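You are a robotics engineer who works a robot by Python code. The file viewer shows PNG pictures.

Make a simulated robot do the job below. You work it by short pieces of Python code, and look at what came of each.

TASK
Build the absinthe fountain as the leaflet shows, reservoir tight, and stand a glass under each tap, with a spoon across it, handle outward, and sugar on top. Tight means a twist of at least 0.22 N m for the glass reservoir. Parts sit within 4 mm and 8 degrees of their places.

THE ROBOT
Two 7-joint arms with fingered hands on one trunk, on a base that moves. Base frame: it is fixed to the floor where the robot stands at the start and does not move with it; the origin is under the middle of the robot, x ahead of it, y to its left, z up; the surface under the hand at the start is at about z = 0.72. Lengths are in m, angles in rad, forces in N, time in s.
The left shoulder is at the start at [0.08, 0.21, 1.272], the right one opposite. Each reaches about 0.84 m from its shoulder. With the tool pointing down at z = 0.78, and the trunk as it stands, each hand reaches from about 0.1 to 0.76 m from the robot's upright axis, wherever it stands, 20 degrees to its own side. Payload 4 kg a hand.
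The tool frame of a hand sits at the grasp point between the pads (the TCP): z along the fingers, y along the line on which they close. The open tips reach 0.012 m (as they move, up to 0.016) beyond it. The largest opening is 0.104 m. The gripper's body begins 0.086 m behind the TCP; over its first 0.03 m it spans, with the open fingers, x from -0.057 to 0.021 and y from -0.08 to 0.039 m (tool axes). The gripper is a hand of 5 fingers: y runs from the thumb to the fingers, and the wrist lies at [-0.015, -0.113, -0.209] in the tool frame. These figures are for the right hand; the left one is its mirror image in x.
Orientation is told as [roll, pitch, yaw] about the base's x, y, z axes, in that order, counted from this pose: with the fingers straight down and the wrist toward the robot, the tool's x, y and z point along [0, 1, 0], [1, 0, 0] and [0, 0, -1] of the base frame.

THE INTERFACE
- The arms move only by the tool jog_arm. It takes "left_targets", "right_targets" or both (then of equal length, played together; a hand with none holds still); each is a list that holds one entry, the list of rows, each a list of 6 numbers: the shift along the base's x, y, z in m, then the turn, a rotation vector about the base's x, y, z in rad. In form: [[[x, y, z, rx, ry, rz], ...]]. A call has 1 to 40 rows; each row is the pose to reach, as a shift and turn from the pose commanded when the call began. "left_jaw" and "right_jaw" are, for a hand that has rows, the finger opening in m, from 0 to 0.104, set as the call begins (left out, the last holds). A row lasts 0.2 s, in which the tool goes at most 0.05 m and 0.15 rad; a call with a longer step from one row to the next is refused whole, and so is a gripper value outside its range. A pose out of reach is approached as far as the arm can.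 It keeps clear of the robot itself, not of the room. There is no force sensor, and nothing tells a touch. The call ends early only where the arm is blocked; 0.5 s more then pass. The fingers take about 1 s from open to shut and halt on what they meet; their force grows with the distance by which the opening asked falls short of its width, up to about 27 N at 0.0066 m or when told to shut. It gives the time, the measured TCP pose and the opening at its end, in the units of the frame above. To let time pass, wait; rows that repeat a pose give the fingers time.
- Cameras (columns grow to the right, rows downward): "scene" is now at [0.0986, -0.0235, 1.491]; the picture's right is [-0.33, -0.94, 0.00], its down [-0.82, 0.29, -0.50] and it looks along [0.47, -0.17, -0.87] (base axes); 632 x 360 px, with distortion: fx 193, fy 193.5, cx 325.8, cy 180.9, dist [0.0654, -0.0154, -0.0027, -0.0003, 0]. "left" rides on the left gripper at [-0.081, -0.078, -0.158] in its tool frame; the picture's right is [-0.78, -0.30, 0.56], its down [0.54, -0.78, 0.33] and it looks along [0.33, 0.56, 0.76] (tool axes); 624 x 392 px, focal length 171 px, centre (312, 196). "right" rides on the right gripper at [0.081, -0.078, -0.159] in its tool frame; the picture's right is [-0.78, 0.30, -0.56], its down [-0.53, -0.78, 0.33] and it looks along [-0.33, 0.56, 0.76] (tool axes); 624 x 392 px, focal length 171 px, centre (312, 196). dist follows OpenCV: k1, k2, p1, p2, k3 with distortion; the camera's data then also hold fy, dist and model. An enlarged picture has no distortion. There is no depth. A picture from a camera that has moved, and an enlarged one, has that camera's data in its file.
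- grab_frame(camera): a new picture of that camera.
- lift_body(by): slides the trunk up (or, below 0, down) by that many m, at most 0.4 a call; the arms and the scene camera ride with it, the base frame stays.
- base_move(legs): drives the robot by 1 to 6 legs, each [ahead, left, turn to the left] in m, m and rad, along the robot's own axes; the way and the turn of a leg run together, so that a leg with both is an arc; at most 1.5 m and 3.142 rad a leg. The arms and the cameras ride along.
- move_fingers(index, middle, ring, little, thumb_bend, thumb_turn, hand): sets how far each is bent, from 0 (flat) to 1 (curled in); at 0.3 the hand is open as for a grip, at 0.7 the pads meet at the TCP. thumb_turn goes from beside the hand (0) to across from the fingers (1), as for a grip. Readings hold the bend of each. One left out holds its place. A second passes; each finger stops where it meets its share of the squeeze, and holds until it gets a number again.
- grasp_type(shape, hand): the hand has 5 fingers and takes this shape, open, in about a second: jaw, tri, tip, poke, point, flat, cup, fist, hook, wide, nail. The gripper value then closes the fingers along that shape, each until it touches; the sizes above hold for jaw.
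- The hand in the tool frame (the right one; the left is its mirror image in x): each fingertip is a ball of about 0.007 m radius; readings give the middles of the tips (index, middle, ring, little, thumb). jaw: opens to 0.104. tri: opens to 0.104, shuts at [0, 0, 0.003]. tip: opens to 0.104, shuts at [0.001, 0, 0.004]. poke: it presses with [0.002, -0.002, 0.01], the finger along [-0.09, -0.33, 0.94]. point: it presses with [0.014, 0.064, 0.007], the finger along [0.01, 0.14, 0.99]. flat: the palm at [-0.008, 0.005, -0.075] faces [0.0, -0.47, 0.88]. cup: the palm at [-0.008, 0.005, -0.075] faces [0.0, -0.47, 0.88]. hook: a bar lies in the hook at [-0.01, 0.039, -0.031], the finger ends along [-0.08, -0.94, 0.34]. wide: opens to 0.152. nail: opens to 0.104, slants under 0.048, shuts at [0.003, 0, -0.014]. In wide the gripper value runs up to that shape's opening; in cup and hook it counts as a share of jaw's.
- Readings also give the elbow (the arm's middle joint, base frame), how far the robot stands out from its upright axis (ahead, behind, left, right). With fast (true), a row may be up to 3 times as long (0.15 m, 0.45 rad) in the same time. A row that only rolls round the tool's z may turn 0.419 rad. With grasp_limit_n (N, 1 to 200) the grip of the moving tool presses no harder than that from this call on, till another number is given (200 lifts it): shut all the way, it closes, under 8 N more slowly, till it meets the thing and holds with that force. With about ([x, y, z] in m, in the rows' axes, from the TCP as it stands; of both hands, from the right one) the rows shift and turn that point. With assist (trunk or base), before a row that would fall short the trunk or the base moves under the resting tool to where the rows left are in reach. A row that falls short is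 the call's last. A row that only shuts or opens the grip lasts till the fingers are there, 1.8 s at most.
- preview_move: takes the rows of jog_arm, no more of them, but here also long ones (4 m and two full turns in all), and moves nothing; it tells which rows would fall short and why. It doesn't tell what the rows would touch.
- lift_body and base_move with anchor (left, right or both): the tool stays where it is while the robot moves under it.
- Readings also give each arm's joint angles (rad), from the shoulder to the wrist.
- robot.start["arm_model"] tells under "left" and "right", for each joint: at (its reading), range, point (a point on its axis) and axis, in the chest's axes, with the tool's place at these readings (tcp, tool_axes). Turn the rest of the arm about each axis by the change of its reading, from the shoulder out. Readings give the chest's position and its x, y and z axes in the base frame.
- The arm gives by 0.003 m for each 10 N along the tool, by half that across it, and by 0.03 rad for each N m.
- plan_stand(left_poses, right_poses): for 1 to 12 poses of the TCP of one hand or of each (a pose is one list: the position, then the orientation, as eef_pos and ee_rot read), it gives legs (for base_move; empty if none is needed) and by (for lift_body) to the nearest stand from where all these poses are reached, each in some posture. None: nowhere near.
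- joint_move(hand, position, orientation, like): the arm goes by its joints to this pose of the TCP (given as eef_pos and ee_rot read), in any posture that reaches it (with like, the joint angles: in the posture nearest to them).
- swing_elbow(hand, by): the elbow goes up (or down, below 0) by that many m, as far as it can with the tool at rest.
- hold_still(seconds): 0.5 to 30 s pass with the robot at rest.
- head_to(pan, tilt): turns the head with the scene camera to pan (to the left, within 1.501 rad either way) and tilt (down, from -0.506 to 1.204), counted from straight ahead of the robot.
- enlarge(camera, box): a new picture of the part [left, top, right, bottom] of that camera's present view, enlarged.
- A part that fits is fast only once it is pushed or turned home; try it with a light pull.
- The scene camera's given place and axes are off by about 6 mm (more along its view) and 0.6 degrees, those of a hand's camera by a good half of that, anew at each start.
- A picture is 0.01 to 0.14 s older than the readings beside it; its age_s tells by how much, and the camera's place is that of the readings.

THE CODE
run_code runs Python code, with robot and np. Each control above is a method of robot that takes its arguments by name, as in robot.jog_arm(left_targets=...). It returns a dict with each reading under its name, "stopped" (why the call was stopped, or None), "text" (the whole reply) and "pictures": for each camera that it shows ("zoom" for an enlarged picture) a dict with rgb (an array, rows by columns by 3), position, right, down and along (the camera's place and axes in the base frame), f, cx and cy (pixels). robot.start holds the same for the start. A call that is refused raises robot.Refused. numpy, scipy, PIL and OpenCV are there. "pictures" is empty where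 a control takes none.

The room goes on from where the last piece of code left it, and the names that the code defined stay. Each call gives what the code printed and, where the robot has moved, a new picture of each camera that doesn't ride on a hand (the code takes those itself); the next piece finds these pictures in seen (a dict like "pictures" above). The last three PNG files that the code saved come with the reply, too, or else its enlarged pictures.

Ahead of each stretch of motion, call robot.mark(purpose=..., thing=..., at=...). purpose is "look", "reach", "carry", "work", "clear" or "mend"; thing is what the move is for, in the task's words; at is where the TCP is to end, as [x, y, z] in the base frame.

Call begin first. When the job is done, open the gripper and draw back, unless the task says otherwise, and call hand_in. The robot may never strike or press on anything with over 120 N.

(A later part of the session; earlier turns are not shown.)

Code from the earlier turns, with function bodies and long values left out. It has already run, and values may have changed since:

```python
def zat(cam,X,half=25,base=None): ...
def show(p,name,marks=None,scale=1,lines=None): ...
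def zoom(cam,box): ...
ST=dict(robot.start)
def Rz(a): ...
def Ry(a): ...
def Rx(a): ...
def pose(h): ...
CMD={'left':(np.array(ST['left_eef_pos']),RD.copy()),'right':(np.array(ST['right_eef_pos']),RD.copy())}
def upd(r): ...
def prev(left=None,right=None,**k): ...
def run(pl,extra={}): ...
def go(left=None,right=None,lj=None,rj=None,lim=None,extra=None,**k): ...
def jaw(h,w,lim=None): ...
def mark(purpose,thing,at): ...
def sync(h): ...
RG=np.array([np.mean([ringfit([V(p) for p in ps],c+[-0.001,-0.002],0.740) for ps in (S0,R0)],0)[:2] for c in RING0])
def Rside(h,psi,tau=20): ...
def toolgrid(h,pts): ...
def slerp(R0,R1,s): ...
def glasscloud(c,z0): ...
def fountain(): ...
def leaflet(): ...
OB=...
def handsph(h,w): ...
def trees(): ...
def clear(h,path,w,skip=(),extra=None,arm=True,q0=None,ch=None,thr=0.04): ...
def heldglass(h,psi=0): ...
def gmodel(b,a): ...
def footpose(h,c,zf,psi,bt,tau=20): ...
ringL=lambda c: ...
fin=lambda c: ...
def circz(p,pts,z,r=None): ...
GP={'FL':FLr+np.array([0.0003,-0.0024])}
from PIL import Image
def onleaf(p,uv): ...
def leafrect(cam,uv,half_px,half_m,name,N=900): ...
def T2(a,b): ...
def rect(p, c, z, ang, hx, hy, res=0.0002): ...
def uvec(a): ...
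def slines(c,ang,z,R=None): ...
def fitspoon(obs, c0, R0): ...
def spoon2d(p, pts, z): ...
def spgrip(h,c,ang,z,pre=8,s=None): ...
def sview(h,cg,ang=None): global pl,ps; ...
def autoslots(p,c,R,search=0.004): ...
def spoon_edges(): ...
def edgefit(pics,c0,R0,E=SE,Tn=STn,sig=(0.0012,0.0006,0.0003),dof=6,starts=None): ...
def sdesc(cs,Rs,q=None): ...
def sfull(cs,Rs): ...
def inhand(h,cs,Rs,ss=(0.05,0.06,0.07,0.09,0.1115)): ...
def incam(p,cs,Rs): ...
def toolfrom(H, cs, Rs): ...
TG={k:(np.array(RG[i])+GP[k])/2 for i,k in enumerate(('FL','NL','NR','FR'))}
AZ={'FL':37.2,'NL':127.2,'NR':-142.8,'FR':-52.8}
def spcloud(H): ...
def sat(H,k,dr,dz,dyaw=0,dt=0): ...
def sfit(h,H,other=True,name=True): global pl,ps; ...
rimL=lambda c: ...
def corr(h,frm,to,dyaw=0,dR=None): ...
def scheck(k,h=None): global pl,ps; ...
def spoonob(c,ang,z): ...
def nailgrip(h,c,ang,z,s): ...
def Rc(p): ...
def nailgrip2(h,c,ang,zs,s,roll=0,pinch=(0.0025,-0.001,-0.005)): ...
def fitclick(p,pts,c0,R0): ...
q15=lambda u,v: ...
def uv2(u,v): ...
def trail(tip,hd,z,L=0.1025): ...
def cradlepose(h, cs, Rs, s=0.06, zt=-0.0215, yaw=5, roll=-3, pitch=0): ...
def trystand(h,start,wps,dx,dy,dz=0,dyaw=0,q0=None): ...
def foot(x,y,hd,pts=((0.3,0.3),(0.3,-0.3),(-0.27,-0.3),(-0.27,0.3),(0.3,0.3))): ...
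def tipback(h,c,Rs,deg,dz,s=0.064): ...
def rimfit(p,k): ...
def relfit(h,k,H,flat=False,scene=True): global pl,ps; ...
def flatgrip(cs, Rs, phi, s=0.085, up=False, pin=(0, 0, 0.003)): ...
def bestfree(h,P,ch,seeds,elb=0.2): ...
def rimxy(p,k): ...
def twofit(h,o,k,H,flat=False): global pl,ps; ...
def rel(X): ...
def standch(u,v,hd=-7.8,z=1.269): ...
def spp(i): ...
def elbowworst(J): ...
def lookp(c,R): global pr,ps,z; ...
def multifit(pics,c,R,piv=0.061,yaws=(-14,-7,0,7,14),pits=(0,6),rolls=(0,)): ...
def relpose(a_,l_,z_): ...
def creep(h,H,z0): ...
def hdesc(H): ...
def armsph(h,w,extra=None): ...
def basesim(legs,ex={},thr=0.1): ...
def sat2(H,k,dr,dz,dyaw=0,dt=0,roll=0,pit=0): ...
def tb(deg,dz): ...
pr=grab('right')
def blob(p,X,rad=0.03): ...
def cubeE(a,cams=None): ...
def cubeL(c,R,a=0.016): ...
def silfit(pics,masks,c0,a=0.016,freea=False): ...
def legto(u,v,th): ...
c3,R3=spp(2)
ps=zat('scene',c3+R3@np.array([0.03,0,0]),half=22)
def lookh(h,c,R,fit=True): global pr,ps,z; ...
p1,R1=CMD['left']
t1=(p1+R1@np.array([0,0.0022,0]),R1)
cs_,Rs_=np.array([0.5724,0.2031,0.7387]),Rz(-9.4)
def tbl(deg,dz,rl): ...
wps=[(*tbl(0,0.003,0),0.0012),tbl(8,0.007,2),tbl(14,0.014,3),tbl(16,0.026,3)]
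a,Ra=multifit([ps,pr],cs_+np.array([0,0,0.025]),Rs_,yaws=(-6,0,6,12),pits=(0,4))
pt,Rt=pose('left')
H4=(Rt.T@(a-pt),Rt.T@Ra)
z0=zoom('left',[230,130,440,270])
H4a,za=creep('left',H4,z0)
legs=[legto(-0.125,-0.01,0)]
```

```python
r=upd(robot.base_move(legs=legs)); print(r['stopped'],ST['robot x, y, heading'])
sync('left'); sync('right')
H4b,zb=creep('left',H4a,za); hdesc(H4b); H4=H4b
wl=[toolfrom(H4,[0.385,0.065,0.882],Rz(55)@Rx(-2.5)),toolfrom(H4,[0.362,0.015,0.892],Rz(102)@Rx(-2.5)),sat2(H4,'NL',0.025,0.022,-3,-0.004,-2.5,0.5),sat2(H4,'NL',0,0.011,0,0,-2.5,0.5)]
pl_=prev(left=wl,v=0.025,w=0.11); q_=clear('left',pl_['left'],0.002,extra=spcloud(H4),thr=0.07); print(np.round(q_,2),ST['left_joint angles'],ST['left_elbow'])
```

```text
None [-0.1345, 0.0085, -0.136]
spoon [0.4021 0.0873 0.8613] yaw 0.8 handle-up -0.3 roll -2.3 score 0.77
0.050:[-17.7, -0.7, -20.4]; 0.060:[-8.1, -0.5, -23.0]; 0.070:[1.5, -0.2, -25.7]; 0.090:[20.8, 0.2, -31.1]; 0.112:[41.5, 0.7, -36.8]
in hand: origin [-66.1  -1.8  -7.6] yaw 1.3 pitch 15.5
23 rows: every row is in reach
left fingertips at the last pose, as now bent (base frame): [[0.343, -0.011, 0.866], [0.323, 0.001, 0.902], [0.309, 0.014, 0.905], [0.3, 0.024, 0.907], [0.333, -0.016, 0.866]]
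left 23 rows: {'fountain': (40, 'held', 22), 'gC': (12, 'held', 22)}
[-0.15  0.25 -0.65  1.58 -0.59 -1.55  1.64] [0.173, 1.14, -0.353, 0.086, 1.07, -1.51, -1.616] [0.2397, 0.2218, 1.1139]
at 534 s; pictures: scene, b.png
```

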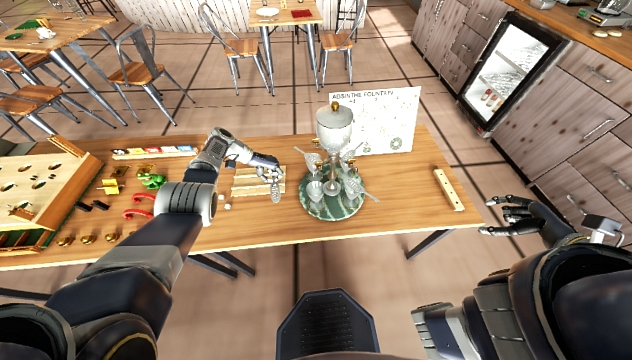

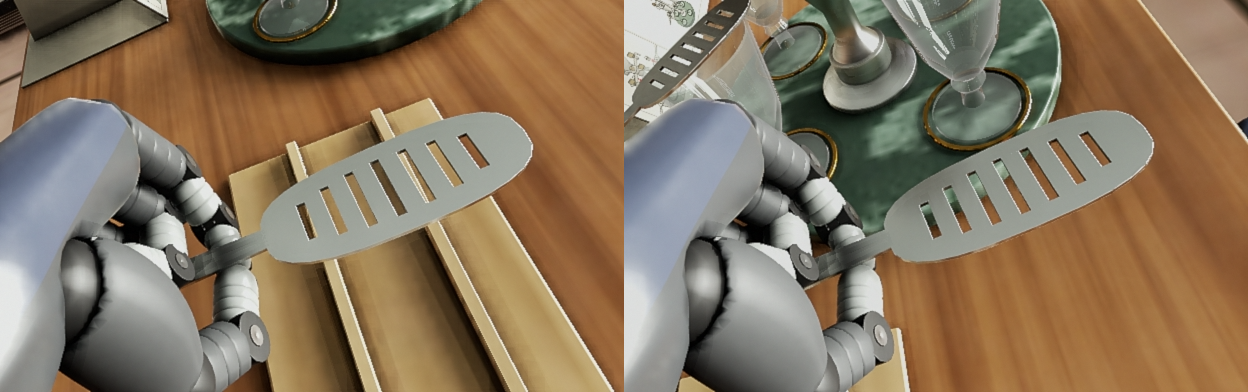

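```python
p1,R1=CMD['left']
w0=toolfrom(H4,[0.397,0.085,0.866],Rz(8)@Rx(-2.5))
wl2=[(*w0,0.006)]+wl
pl_=prev(left=wl2,v=0.025,w=0.10)
r=go(left=wl2,v=0.025,w=0.10)
print(ST['left_eef_pos'],np.round(CMD['left'][0],4),ST['left_elbow'],ST['left_joint angles'])
c_,Rc_=relfit('left','NL',H4)
```

```text
25 rows: every row is in reach
left fingertips at the last pose, as now bent (base frame): [[0.343, -0.011, 0.866], [0.323, 0.001, 0.902], [0.309, 0.014, 0.905], [0.3, 0.024, 0.907], [0.333, -0.016, 0.866]]
[0.341, -0.0131, 0.8532] [ 0.3421 -0.0125  0.8506] [0.0327, 0.201, 0.9612] [-0.145, 0.248, -0.672, 1.592, -0.583, -1.567, 1.635]
rim in hand cam off by [-0.1  0.8 -1.5] q 0.54
hand spoon [ 0.3774 -0.062   0.8776] yaw 130.2 handle-up 3.0 roll -2.3 score 0.64
scene(3)spoon [ 0.3773 -0.0607  0.8776] yaw 129.7 handle-up 3.0 roll -2.3 score 0.65
both spoon [ 0.3785 -0.0609  0.8755] yaw 129.4 handle-up 1.7 roll -2.6 score 0.61
to target mm [0.9 2.2] z 11.5
0.050:[-16.4, -0.8, -21.5]; 0.060:[-6.9, -1.1, -24.6]; 0.070:[2.6, -1.5, -27.7]; 0.090:[21.6, -2.1, -33.9]; 0.112:[42.1, -2.7, -40.6]
at 540 s; pictures: scene, a.png, b.png
```

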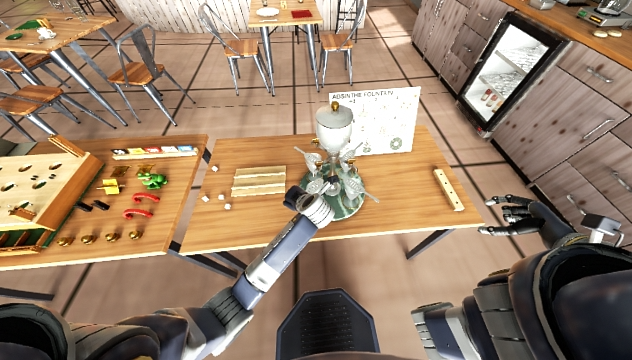

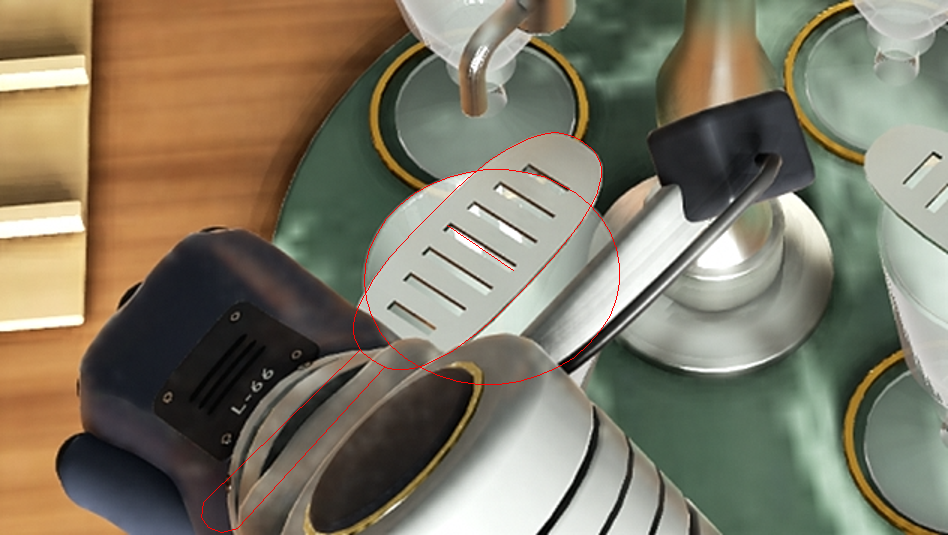

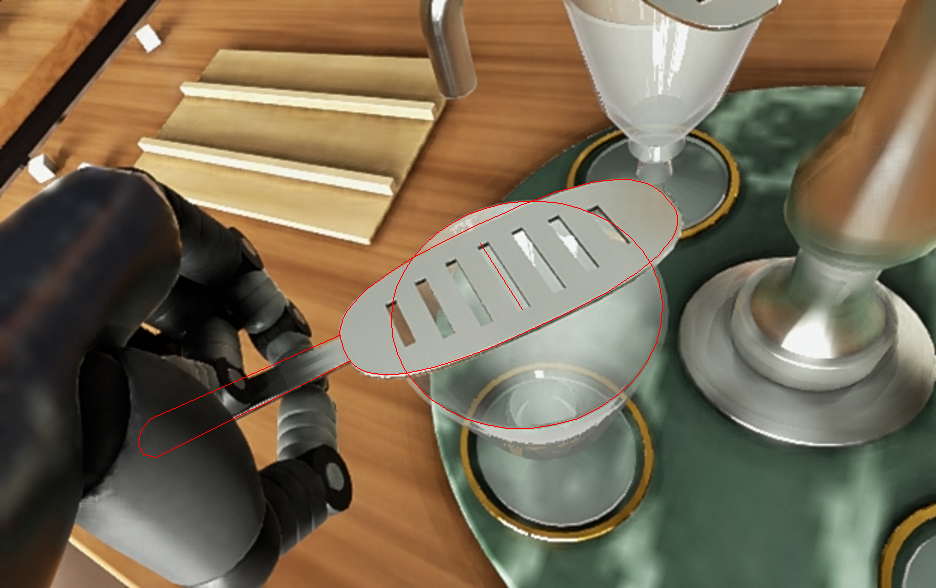

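```python
cur=np.array([0.3782,-0.0613,0.876]); Rcur=Rz(129.6)@Ry(-2.2)@Rx(-2.4); Rgoal=Rz(127.2)@Ry(-0.8)@Rx(-1)
t1=corr('left',cur,[*TG['NL'],0.8668],dR=Rgoal@Rcur.T)
mark('carry','last spoon onto the near-left glass',t1[0])
r=go(left=[t1],v=0.006,w=0.05)
c_,Rc_=relfit('left','NL',H4)
b,Rb,qb=edgefit([ps],np.array([*c_[:2],0.8665]),Rz(AZ['NL']),dof=3); sdesc(b,Rb,qb); print(rimxy(ps,'NL'))
```

```text
rim in hand cam off by [ 1.  -0.6  0. ] q 0.49
hand spoon [ 0.3787 -0.062   0.8679] yaw 128.9 handle-up 1.7 roll -1.7 score 0.62
scene(3)spoon [ 0.3792 -0.0609  0.8679] yaw 128.3 handle-up 1.7 roll -1.7 score 0.65
both spoon [ 0.3801 -0.0613  0.8659] yaw 128.1 handle-up 0.4 roll -2.6 score 0.61
to target mm [2.5 1.9] z 1.9
0.050:[-17.9, -1.9, -23.6]; 0.060:[-8.4, -2.4, -26.7]; 0.070:[1.1, -2.8, -29.8]; 0.090:[20.1, -3.7, -35.9]; 0.112:[40.6, -4.7, -42.6]
spoon [ 0.38   -0.061   0.8665] yaw 127.6 handle-up 0.0 roll 0.0 score 0.67
(array([-0.0021,  0.0022,  0.    ]), np.float64(0.42435118399452726))
at 542 s; pictures: scene, a.png, b.png
```

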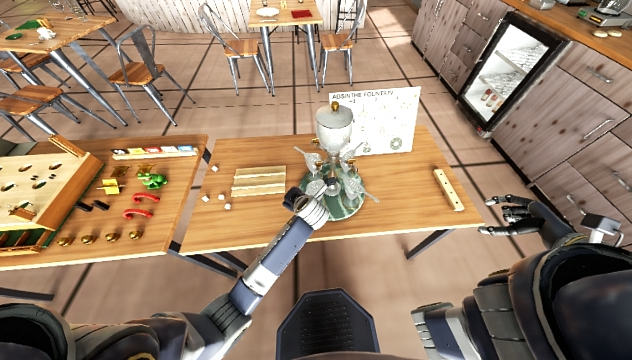

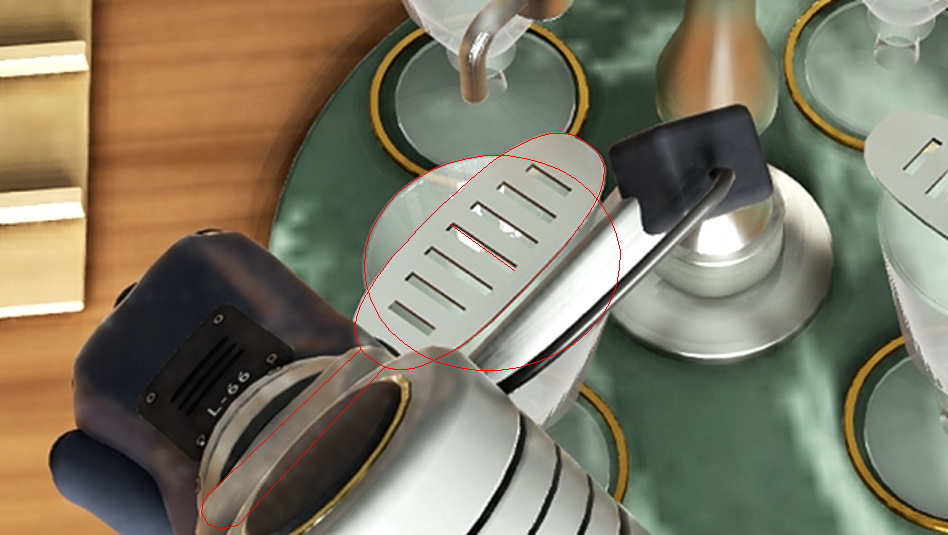

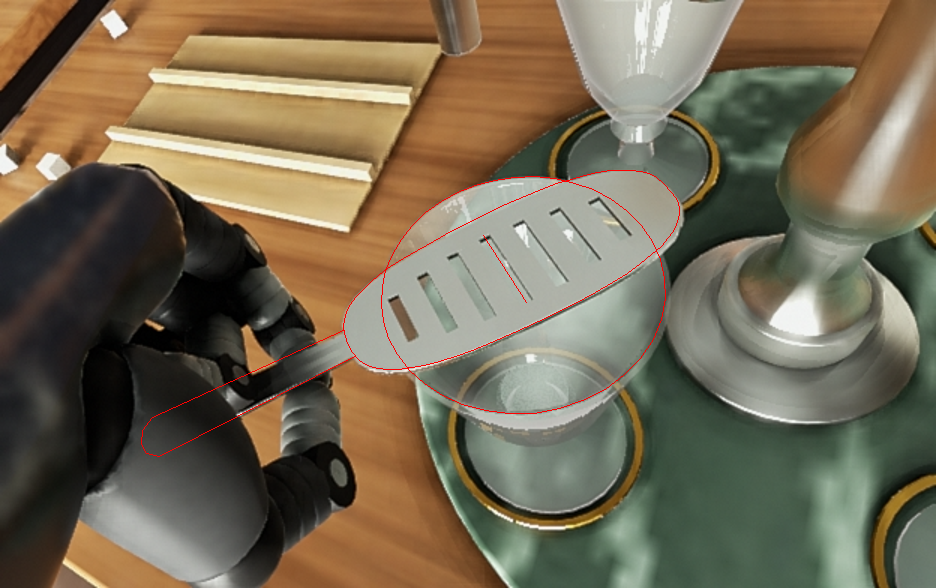

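```python
cc=np.array([0.3793,-0.0617,0.867]); Rs_=Rz(128.3); sh_=np.array([-0.0016,-0.0014,0])
def tb(deg,dz):
    piv=cc+Rs_@np.array([0.064,0,-0.001]); piv2=cc+sh_+Rz(127.2)@np.array([0.064,0,-0.001])+[0,0,dz]
    return corr('left',piv,piv2,dR=Rz(127.2)@Ry(-deg)@Rs_.T)
wps=[tb(0,-0.0002),tb(1,-0.0022),tb(8,-0.0036),tb(17,-0.0040)]
pl_=prev(left=wps,v=0.002,w=0.06); q_=clear('left',pl_['left'],0.04,thr=0.05)
r=go(left=wps,v=0.002,w=0.06)
c_,Rc_=relfit('left','NL',H4,flat=True)
z=zat('left',c_+Rc_@np.array([0.066,0,0]),half=33); show(z,'c.png',scale=1.5)
```

```text
8 rows: every row is in reach
left fingertips at the last pose, as now bent (base frame): [[0.342, -0.01, 0.851], [0.329, -0.004, 0.891], [0.317, 0.008, 0.9], [0.31, 0.017, 0.905], [0.332, -0.014, 0.851]]
left 8 rows: {'fountain': (45, 'palm', 7), 'gC': (17, 'tip', 0)}
rim in hand cam off by [-1.3 -3.2  1.5] q 0.46
hand spoon [ 0.3819 -0.0603  0.8636] yaw 129.8 handle-up -0.3 roll -1.0 score 0.67
hand flat spoon [ 0.3817 -0.0605  0.864 ] yaw 130.1 handle-up 0.0 roll 0.0 score 0.66
scene(3)spoon [ 0.3813 -0.0616  0.864 ] yaw 132.8 handle-up 0.0 roll 0.0 score 0.39
to target mm [4.1 2.7] z 0.0
0.050:[-19.6, 1.5, -28.0]; 0.060:[-9.7, 0.5, -27.9]; 0.070:[0.3, -0.5, -27.8]; 0.090:[20.2, -2.5, -27.6]; 0.112:[41.6, -4.6, -27.3]
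at 544 s; pictures: scene, a.png, b.png, c.png
```

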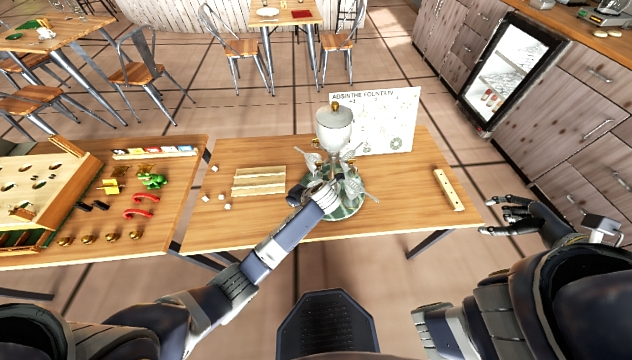

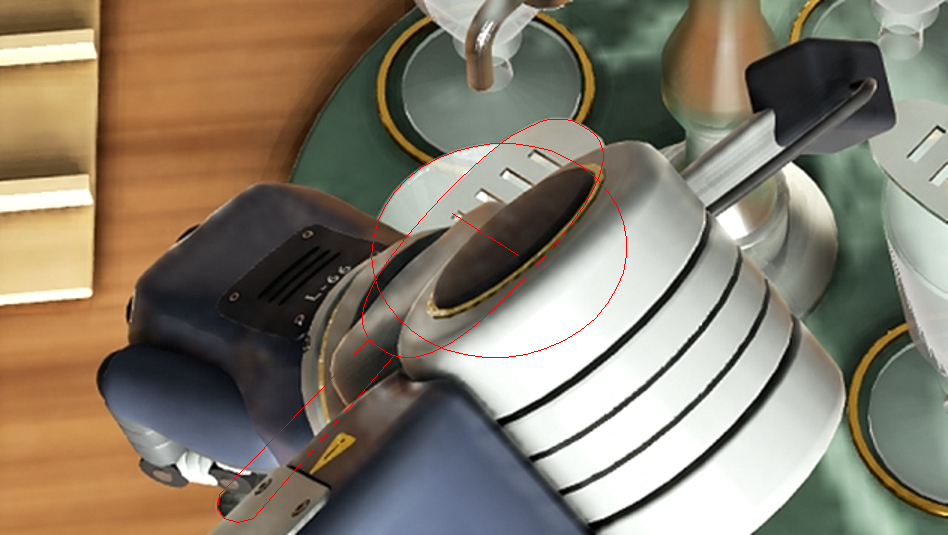

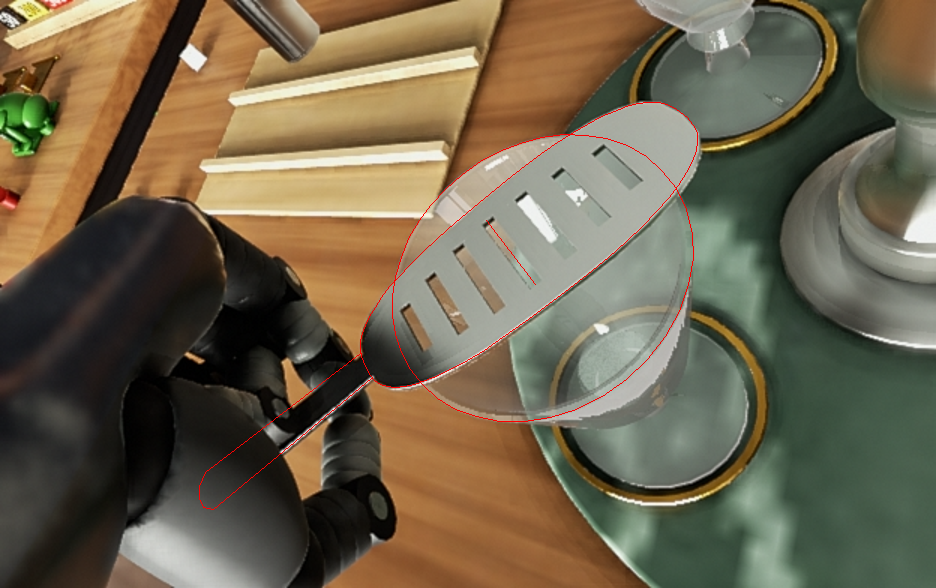

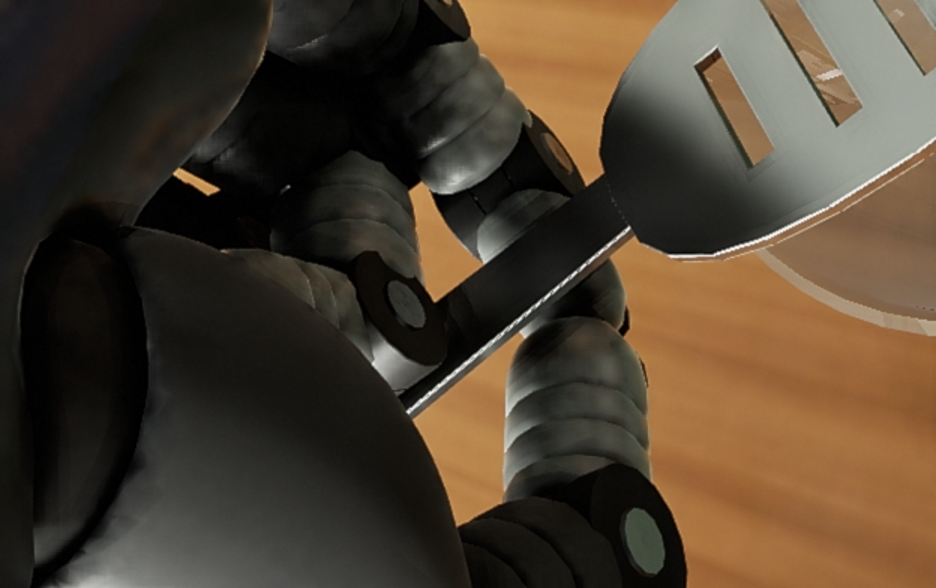

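```python
cc=np.array([0.3812,-0.0610,0.8650]); Rs_=Rz(130); p1,R1=CMD['left']
piv=cc+Rs_@np.array([0.064,0,-0.001])
def lean(deg,dz): return corr('left',piv,piv+np.array([0,0,dz]),dR=Rs_@Ry(deg)@Rs_.T)
up=lean(18,0.0085)
c_up=cc+[0,0,0.004]; dRz=Rz(-2.8)
fin_=(np.array([*TG['NL'],c_up[2]])+dRz@(up[0]-c_up),dRz@up[1])
wps=[lean(9,0.003),lean(17,0.0045),up,fin_]
mark('mend','last spoon 4 mm off on the near-left glass',fin_[0])
pl_=prev(left=wps,v=0.003,w=0.07,smooth=1.0)
r=go(left=wps,v=0.003,w=0.07,smooth=1.0)
c_,Rc_=relfit('left','NL',H4)
b,Rb,qb=edgefit([ps],c_,Rc_,dof=3); sdesc(b,Rb,qb); print(rimxy(ps,'NL'),rimxy(zat('scene',np.array([*GP['NR'],0.8626]),half=16),'NR'))
```

```text
8 rows: every row is in reach
left fingertips at the last pose, as now bent (base frame): [[0.344, -0.013, 0.86], [0.324, 0.002, 0.895], [0.311, 0.016, 0.897], [0.304, 0.027, 0.898], [0.333, -0.018, 0.859]]
rim in hand cam off by [-1.  -0.  -1.5] q 0.48
hand spoon [ 0.3712 -0.0662  0.8746] yaw 124.0 handle-up 6.6 roll 3.7 score 0.33
scene(3)spoon [ 0.3674 -0.0662  0.8746] yaw 121.4 handle-up 6.6 roll 3.7 score 0.30
to target mm [-6.5 -3. ] z 10.6
0.050:[-19.2, -3.0, -29.0]; 0.060:[-10.0, -3.2, -33.0]; 0.070:[-0.9, -3.3, -37.1]; 0.090:[17.4, -3.6, -45.2]; 0.112:[37.0, -3.9, -54.0]
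spoon [ 0.3674 -0.0662  0.8746] yaw 121.4 handle-up 6.6 roll 3.7 score 0.30
(array([-0.0005,  0.0008,  0.    ]), np.float64(0.49777945033187915)) (array([-0.0005,  0.0013,  0.    ]), np.float64(0.3575464024536769))
at 545 s; pictures: scene, a.png, b.png
```

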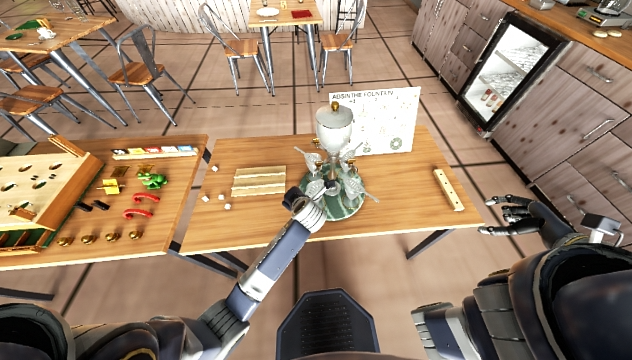

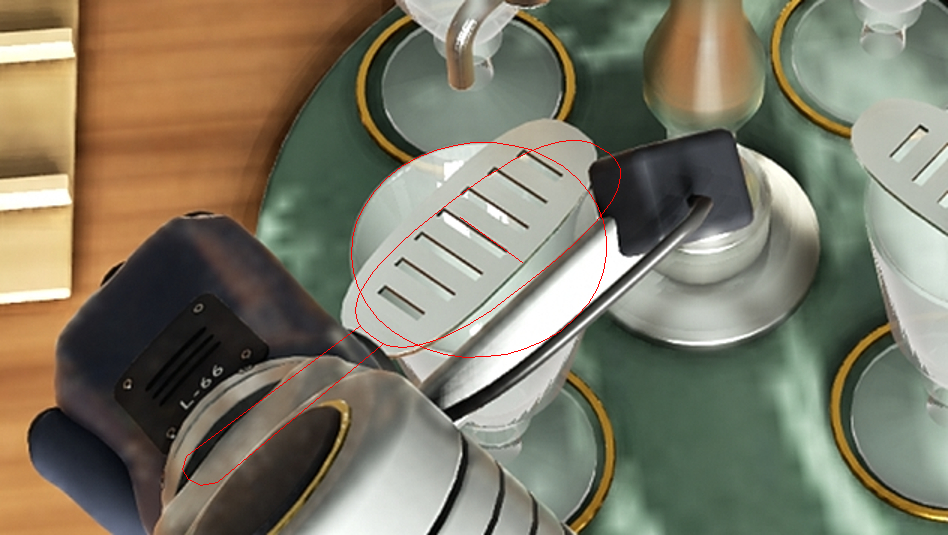

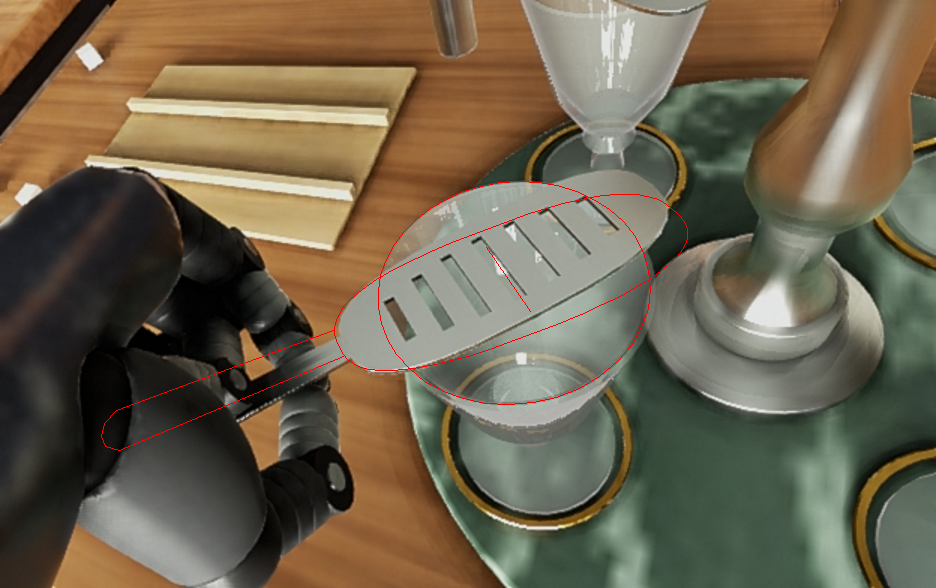

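```python
pl0=zat('left',np.array([*TG['NL'],0.868])+0.012*np.array([*uvec(127),0]),half=80)
dg,qg=rimfit(pl0,'NL'); print(np.round(dg*1000,1),qg); pl=dict(pl0); pl['position']=np.array(pl0['position'])-dg
ps=zat('scene',np.array([*TG['NL'],0.868]),half=20); ps=dict(ps); ps['position']=np.array(ps['position'])-[-0.0005,0.0009,0]
a,Ra=multifit([pl],np.array([*TG['NL'],0.869]),Rz(128),yaws=(-2,2,5),pits=(0,3)); inhand('left',a+dg,Ra)
b,Rb,qb=edgefit([ps],a,Ra,dof=3); sdesc(b,Rb,qb)
c_,Rc_,qc=edgefit([ps,pl],a,Ra); sdesc(c_,Rc_,qc)
show(ps,'a.png',scale=1.5,lines=slines(c_,0,c_[2],Rc_)+rimL(GP['NL'])); show(pl,'b.png',scale=1.5,lines=slines(a,0,a[2],Ra)+rimL(GP['NL']))
pt,Rt=pose('left'); H4=(Rt.T@(a+dg-pt),Rt.T@Ra); hdesc(H4)
```

```text
[-1.  -0.1 -1.5] 0.4876332422423178
spoon [ 0.3765 -0.0628  0.8715] yaw 128.6 handle-up 1.8 roll -0.0 score 0.64
0.050:[-17.0, -1.2, -21.9]; 0.060:[-7.6, -2.2, -25.2]; 0.070:[1.8, -3.2, -28.5]; 0.090:[20.5, -5.2, -35.1]; 0.112:[40.7, -7.4, -42.3]
spoon [ 0.3776 -0.0624  0.8715] yaw 128.0 handle-up 1.8 roll -0.0 score 0.67
spoon [ 0.3774 -0.0625  0.8709] yaw 128.0 handle-up 1.3 roll -0.3 score 0.60
in hand: origin [-64.1   3.9  -5.9] yaw -6.1 pitch 19.4
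at 545 s; pictures: a.png, b.png
```

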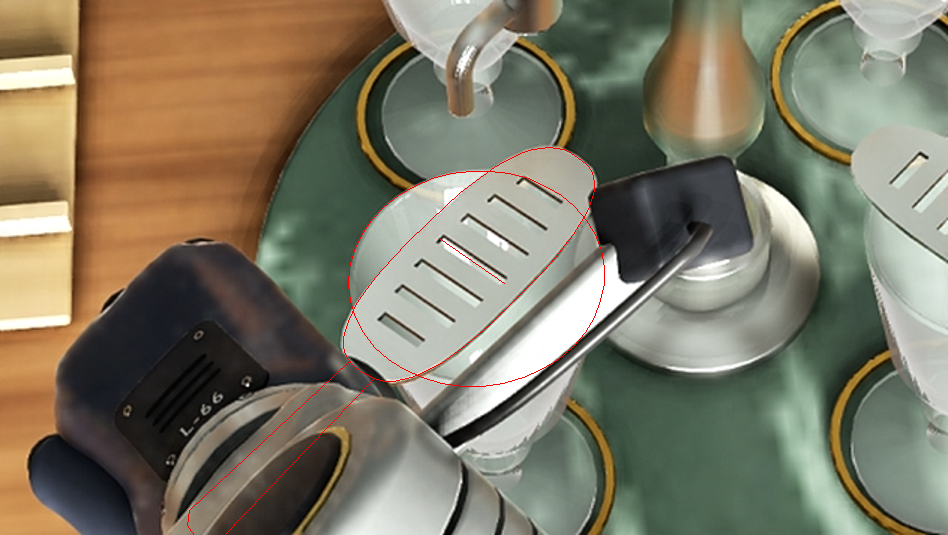

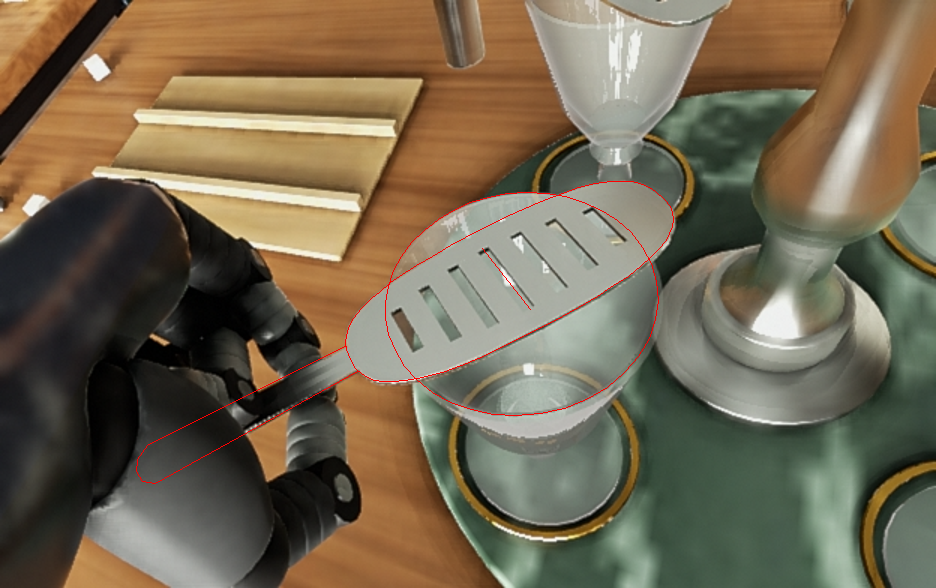

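```python
cc=np.array([0.3773,-0.0626,0.871]); Rs_=Rz(128); sh_=np.array([0.0,-0.0004,0])
def tb(deg,dz):
    piv=cc+Rs_@np.array([0.064,0,-0.001])
    return corr('left',piv,piv+sh_+[0,0,dz],dR=Rs_@Ry(-deg)@Rs_.T)
wps=[tb(0,-0.002),tb(0,-0.0058),tb(8,-0.0082),tb(17,-0.0090)]
mark('carry','last spoon onto the near-left glass',wps[-1][0])
r=go(left=wps,v=0.003,w=0.06)
c_,Rc_=relfit('left','NL',H4,flat=True)
z=zat('left',c_+Rc_@np.array([0.066,0,0]),half=33); show(z,'c.png',scale=1.5)
```

```text
rim in hand cam off by [0.3 0.4 0. ] q 0.51
hand spoon [ 0.378  -0.0637  0.8652] yaw 128.8 handle-up -0.2 roll -1.3 score 0.62
hand flat spoon [ 0.3788 -0.0632  0.864 ] yaw 129.3 handle-up 0.0 roll 0.0 score 0.50
scene(3)spoon [ 0.3793 -0.0632  0.864 ] yaw 130.9 handle-up 0.0 roll 0.0 score 0.41
to target mm [ 1.2 -0. ] z 0.0
0.050:[-18.1, 1.2, -28.0]; 0.060:[-8.2, -0.2, -28.1]; 0.070:[1.7, -1.5, -28.1]; 0.090:[21.5, -4.1, -28.3]; 0.112:[42.8, -6.9, -28.4]
at 547 s; pictures: scene, a.png, b.png, c.png
```

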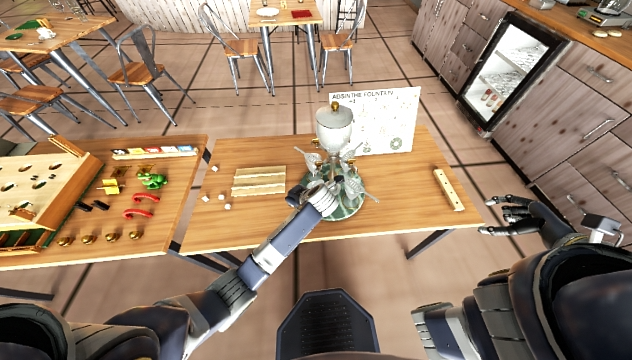

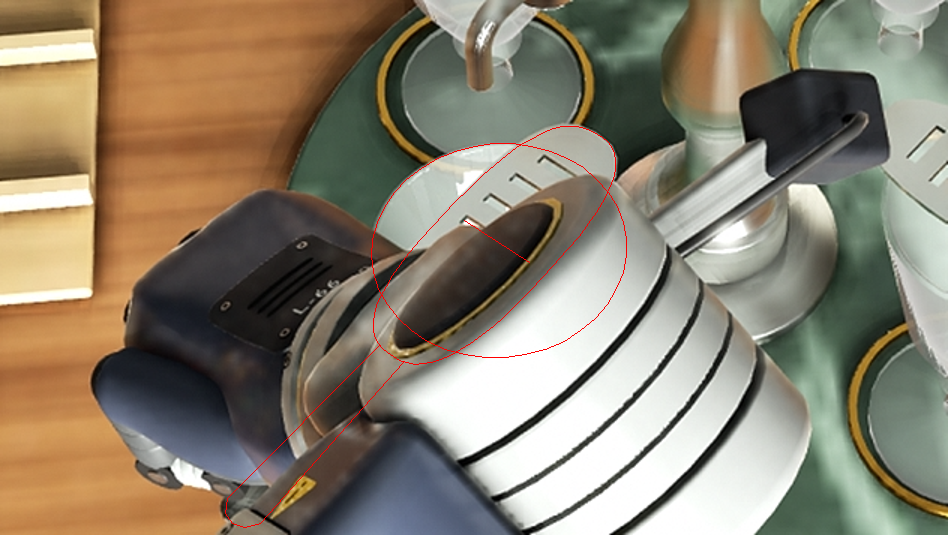

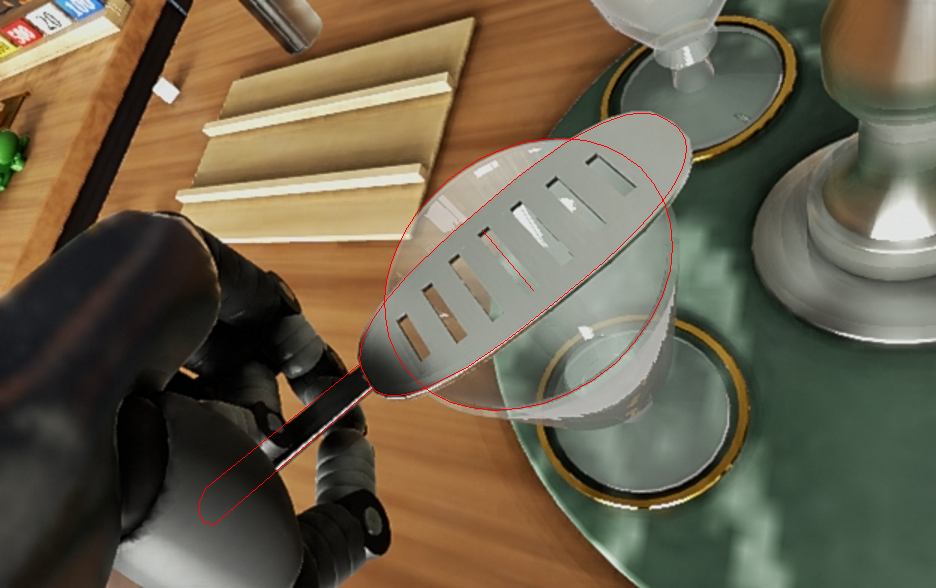

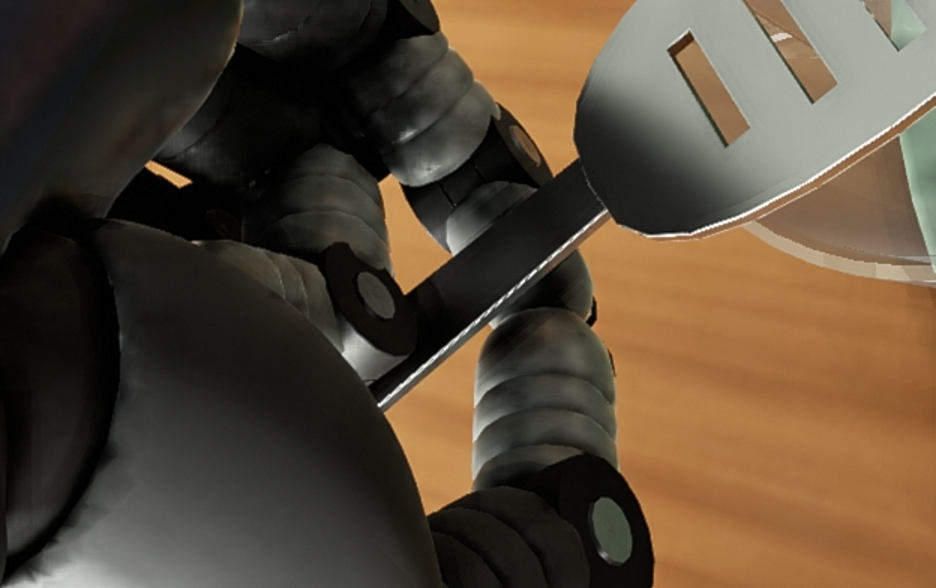

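```python
p1,R1=CMD['left']
mark('clear','spoon on the near-left glass',p1+np.array([0,0,0.05]))
r=upd(robot.move_fingers(index=0.42,thumb_bend=0.41,hand='left'))
print(ST['left_bend'],ST['left_fingertips'],ST['left_shape'])
c_,Rc_=relfit('left','NL',H4,flat=True)
```

```text
[0.74, 0.98, 1.0, 1.0, 0.5, 1.0] [[-0.0041, 0.0103, -0.0102], [0.008, -0.0028, -0.0548], [0.025, -0.0064, -0.0633], [0.0372, -0.007, -0.0673], [0.0007, -0.0178, -0.0089]] fingers
rim in hand cam off by [0.4 0.6 0. ] q 0.53
hand spoon [ 0.378  -0.0638  0.8655] yaw 128.8 handle-up -0.3 roll -1.5 score 0.64
hand flat spoon [ 0.3785 -0.063   0.864 ] yaw 129.0 handle-up 0.0 roll 0.0 score 0.51
scene(3)spoon [ 0.3792 -0.0635  0.864 ] yaw 130.9 handle-up 0.0 roll 0.0 score 0.41
to target mm [0.9 0.2] z 0.0
0.050:[-18.3, 1.2, -28.3]; 0.060:[-8.4, -0.1, -28.4]; 0.070:[1.5, -1.4, -28.5]; 0.090:[21.4, -4.0, -28.7]; 0.112:[42.7, -6.8, -28.9]
at 549 s; pictures: scene, a.png, b.png
```

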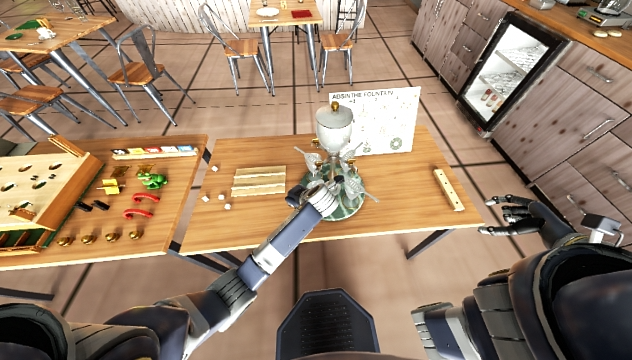

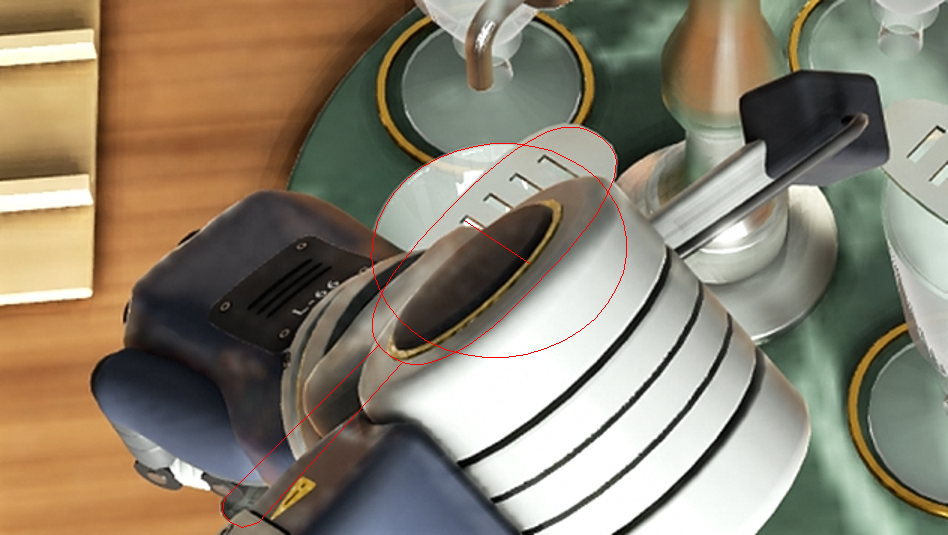

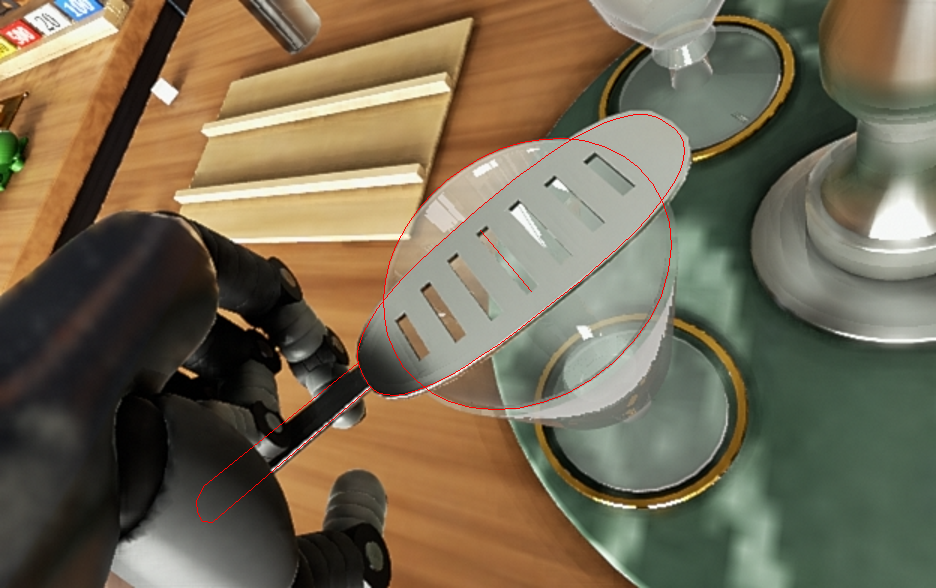

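```python
r=upd(robot.move_fingers(index=0.41,thumb_bend=0.40,hand='left'))
print(ST['left_bend'],ST['left_fingertips'],ST['left_shape'])
c_,Rc_=relfit('left','NL',H4,flat=True,scene=False)
```

```text
[0.7, 0.98, 1.0, 1.0, 0.46, 1.0] [[-0.006, 0.0184, -0.0066], [0.008, -0.0028, -0.0548], [0.025, -0.0064, -0.0633], [0.0372, -0.007, -0.0673], [0.0045, -0.0316, -0.0017]] fingers
rim in hand cam off by [0.4 0.6 0. ] q 0.52
hand spoon [ 0.3779 -0.0639  0.8656] yaw 129.0 handle-up -0.2 roll -1.3 score 0.65
hand flat spoon [ 0.3785 -0.063   0.864 ] yaw 128.9 handle-up 0.0 roll 0.0 score 0.52
to target mm [0.9 0.2] z 0.0
0.050:[-18.3, 1.0, -28.4]; 0.060:[-8.4, -0.3, -28.5]; 0.070:[1.5, -1.7, -28.6]; 0.090:[21.4, -4.3, -28.8]; 0.112:[42.7, -7.2, -29.0]
at 550 s; pictures: scene, b.png
```

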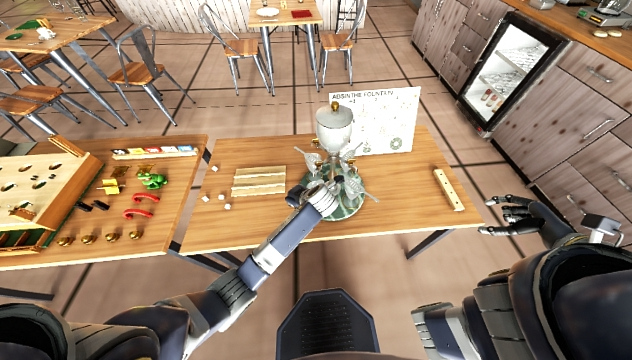

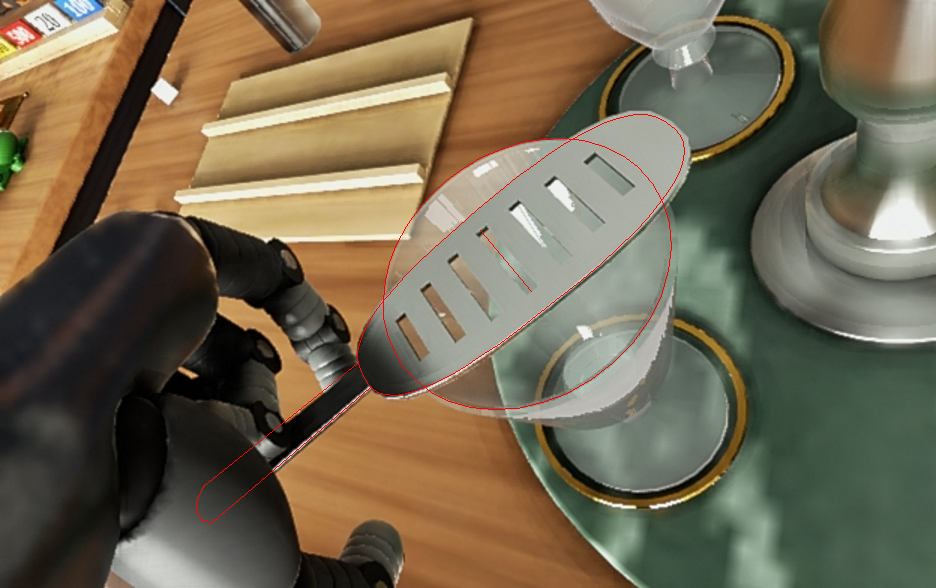

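```python
p1,R1=CMD['left']; o_=R1@np.array([0.003,0.005,0])
Rq=Rside('left',-55,55)
wl=[(p1+[0,0,0.004],R1,0.005),(p1+o_+[0,0,0.012],R1,0.008),(p1+o_+[0,0,0.038],R1,0.015),(p1+np.array([*(0.07*uvec(115)),0.06]),slerp(R1,Rq,0.15)),([0.35,0.20,0.90],slerp(R1,Rq,0.7)),(relpose(0.455,0.35,0.85),Rq)]
OB['sNL']=spoonob(np.array([0.378,-0.0635]),129,0.865)
pl_=prev(left=wl,v=0.04,w=0.14,smooth=1.0); q_=clear('left',pl_['left'][5:],0.04,thr=0.05); print(np.round(q_,2))
mark('clear','spoon on the near-left glass',wl[-1][0])
r=go(left=wl,v=0.04,w=0.14,smooth=1.0)
def allspoons():
    ims=[]
    for k in ('FL','NL','NR','FR'):
        c0=np.array([*TG[k],0.8652]); R0=Rz(AZ[k]); p=zat('scene',c0+R0@np.array([0.02,0,0]),half=22)
        a,Ra,qa=edgefit([p],c0,R0,dof=3); dg,qg=rimxy(p,k); i=('FL','NL','NR','FR').index(k)
        print(k,np.round(a,4),'yaw err %.1f q %.2f'%((np.degrees(np.arctan2(Ra[1,0],Ra[0,0]))-AZ[k]+180)%360-180,qa),'to glass',np.round((a[:2]-GP[k])*1000,1),'to ring',np.round((a[:2]-RG[i])*1000,1),'rim off',np.round(dg[:2]*1000,1))
        ims.append(np.asarray(show(p,None,lines=slines(a,0,a[2],Ra)+rimL(GP[k]))))
    Image.fromarray(np.vstack([np.hstack([ims[0],ims[3]]),np.hstack([ims[1],ims[2]])])).save('a.png')
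allspoons()
```

```text
14 rows: every row is in reach
left fingertips at the last pose, as now bent (base frame): [[0.379, 0.304, 0.86], [0.339, 0.324, 0.891], [0.326, 0.337, 0.888], [0.319, 0.348, 0.885], [0.335, 0.28, 0.85]]
left 9 rows: {'sNL': (15, 'thumb', 0)}
[ 0.49 -0.06  0.18  1.76  0.52 -0.99  0.17]
FL [ 0.5248 -0.0846  0.8652] yaw err 0.6 q 0.71 to glass [-0.1  0.9] to ring [ 0.2 -1.5] rim off [0.1 0.7]
NL [ 0.3789 -0.0629  0.8652] yaw err 1.8 q 0.76 to glass [1.5 0.6] to ring [ 1.2 -0.1] rim off [0.7 0.5]
NR [ 0.3576 -0.2094  0.8652] yaw err -1.2 q 0.73 to glass [0.8 0.4] to ring [0.  0.4] rim off [-1.   1.1]
FR [ 0.5044 -0.2316  0.8652] yaw err -2.0 q 0.75 to glass [-0.2 -1. ] to ring [ 0.1 -1.5] rim off [-0.9  0.7]
at 553 s; pictures: scene, a.png
```

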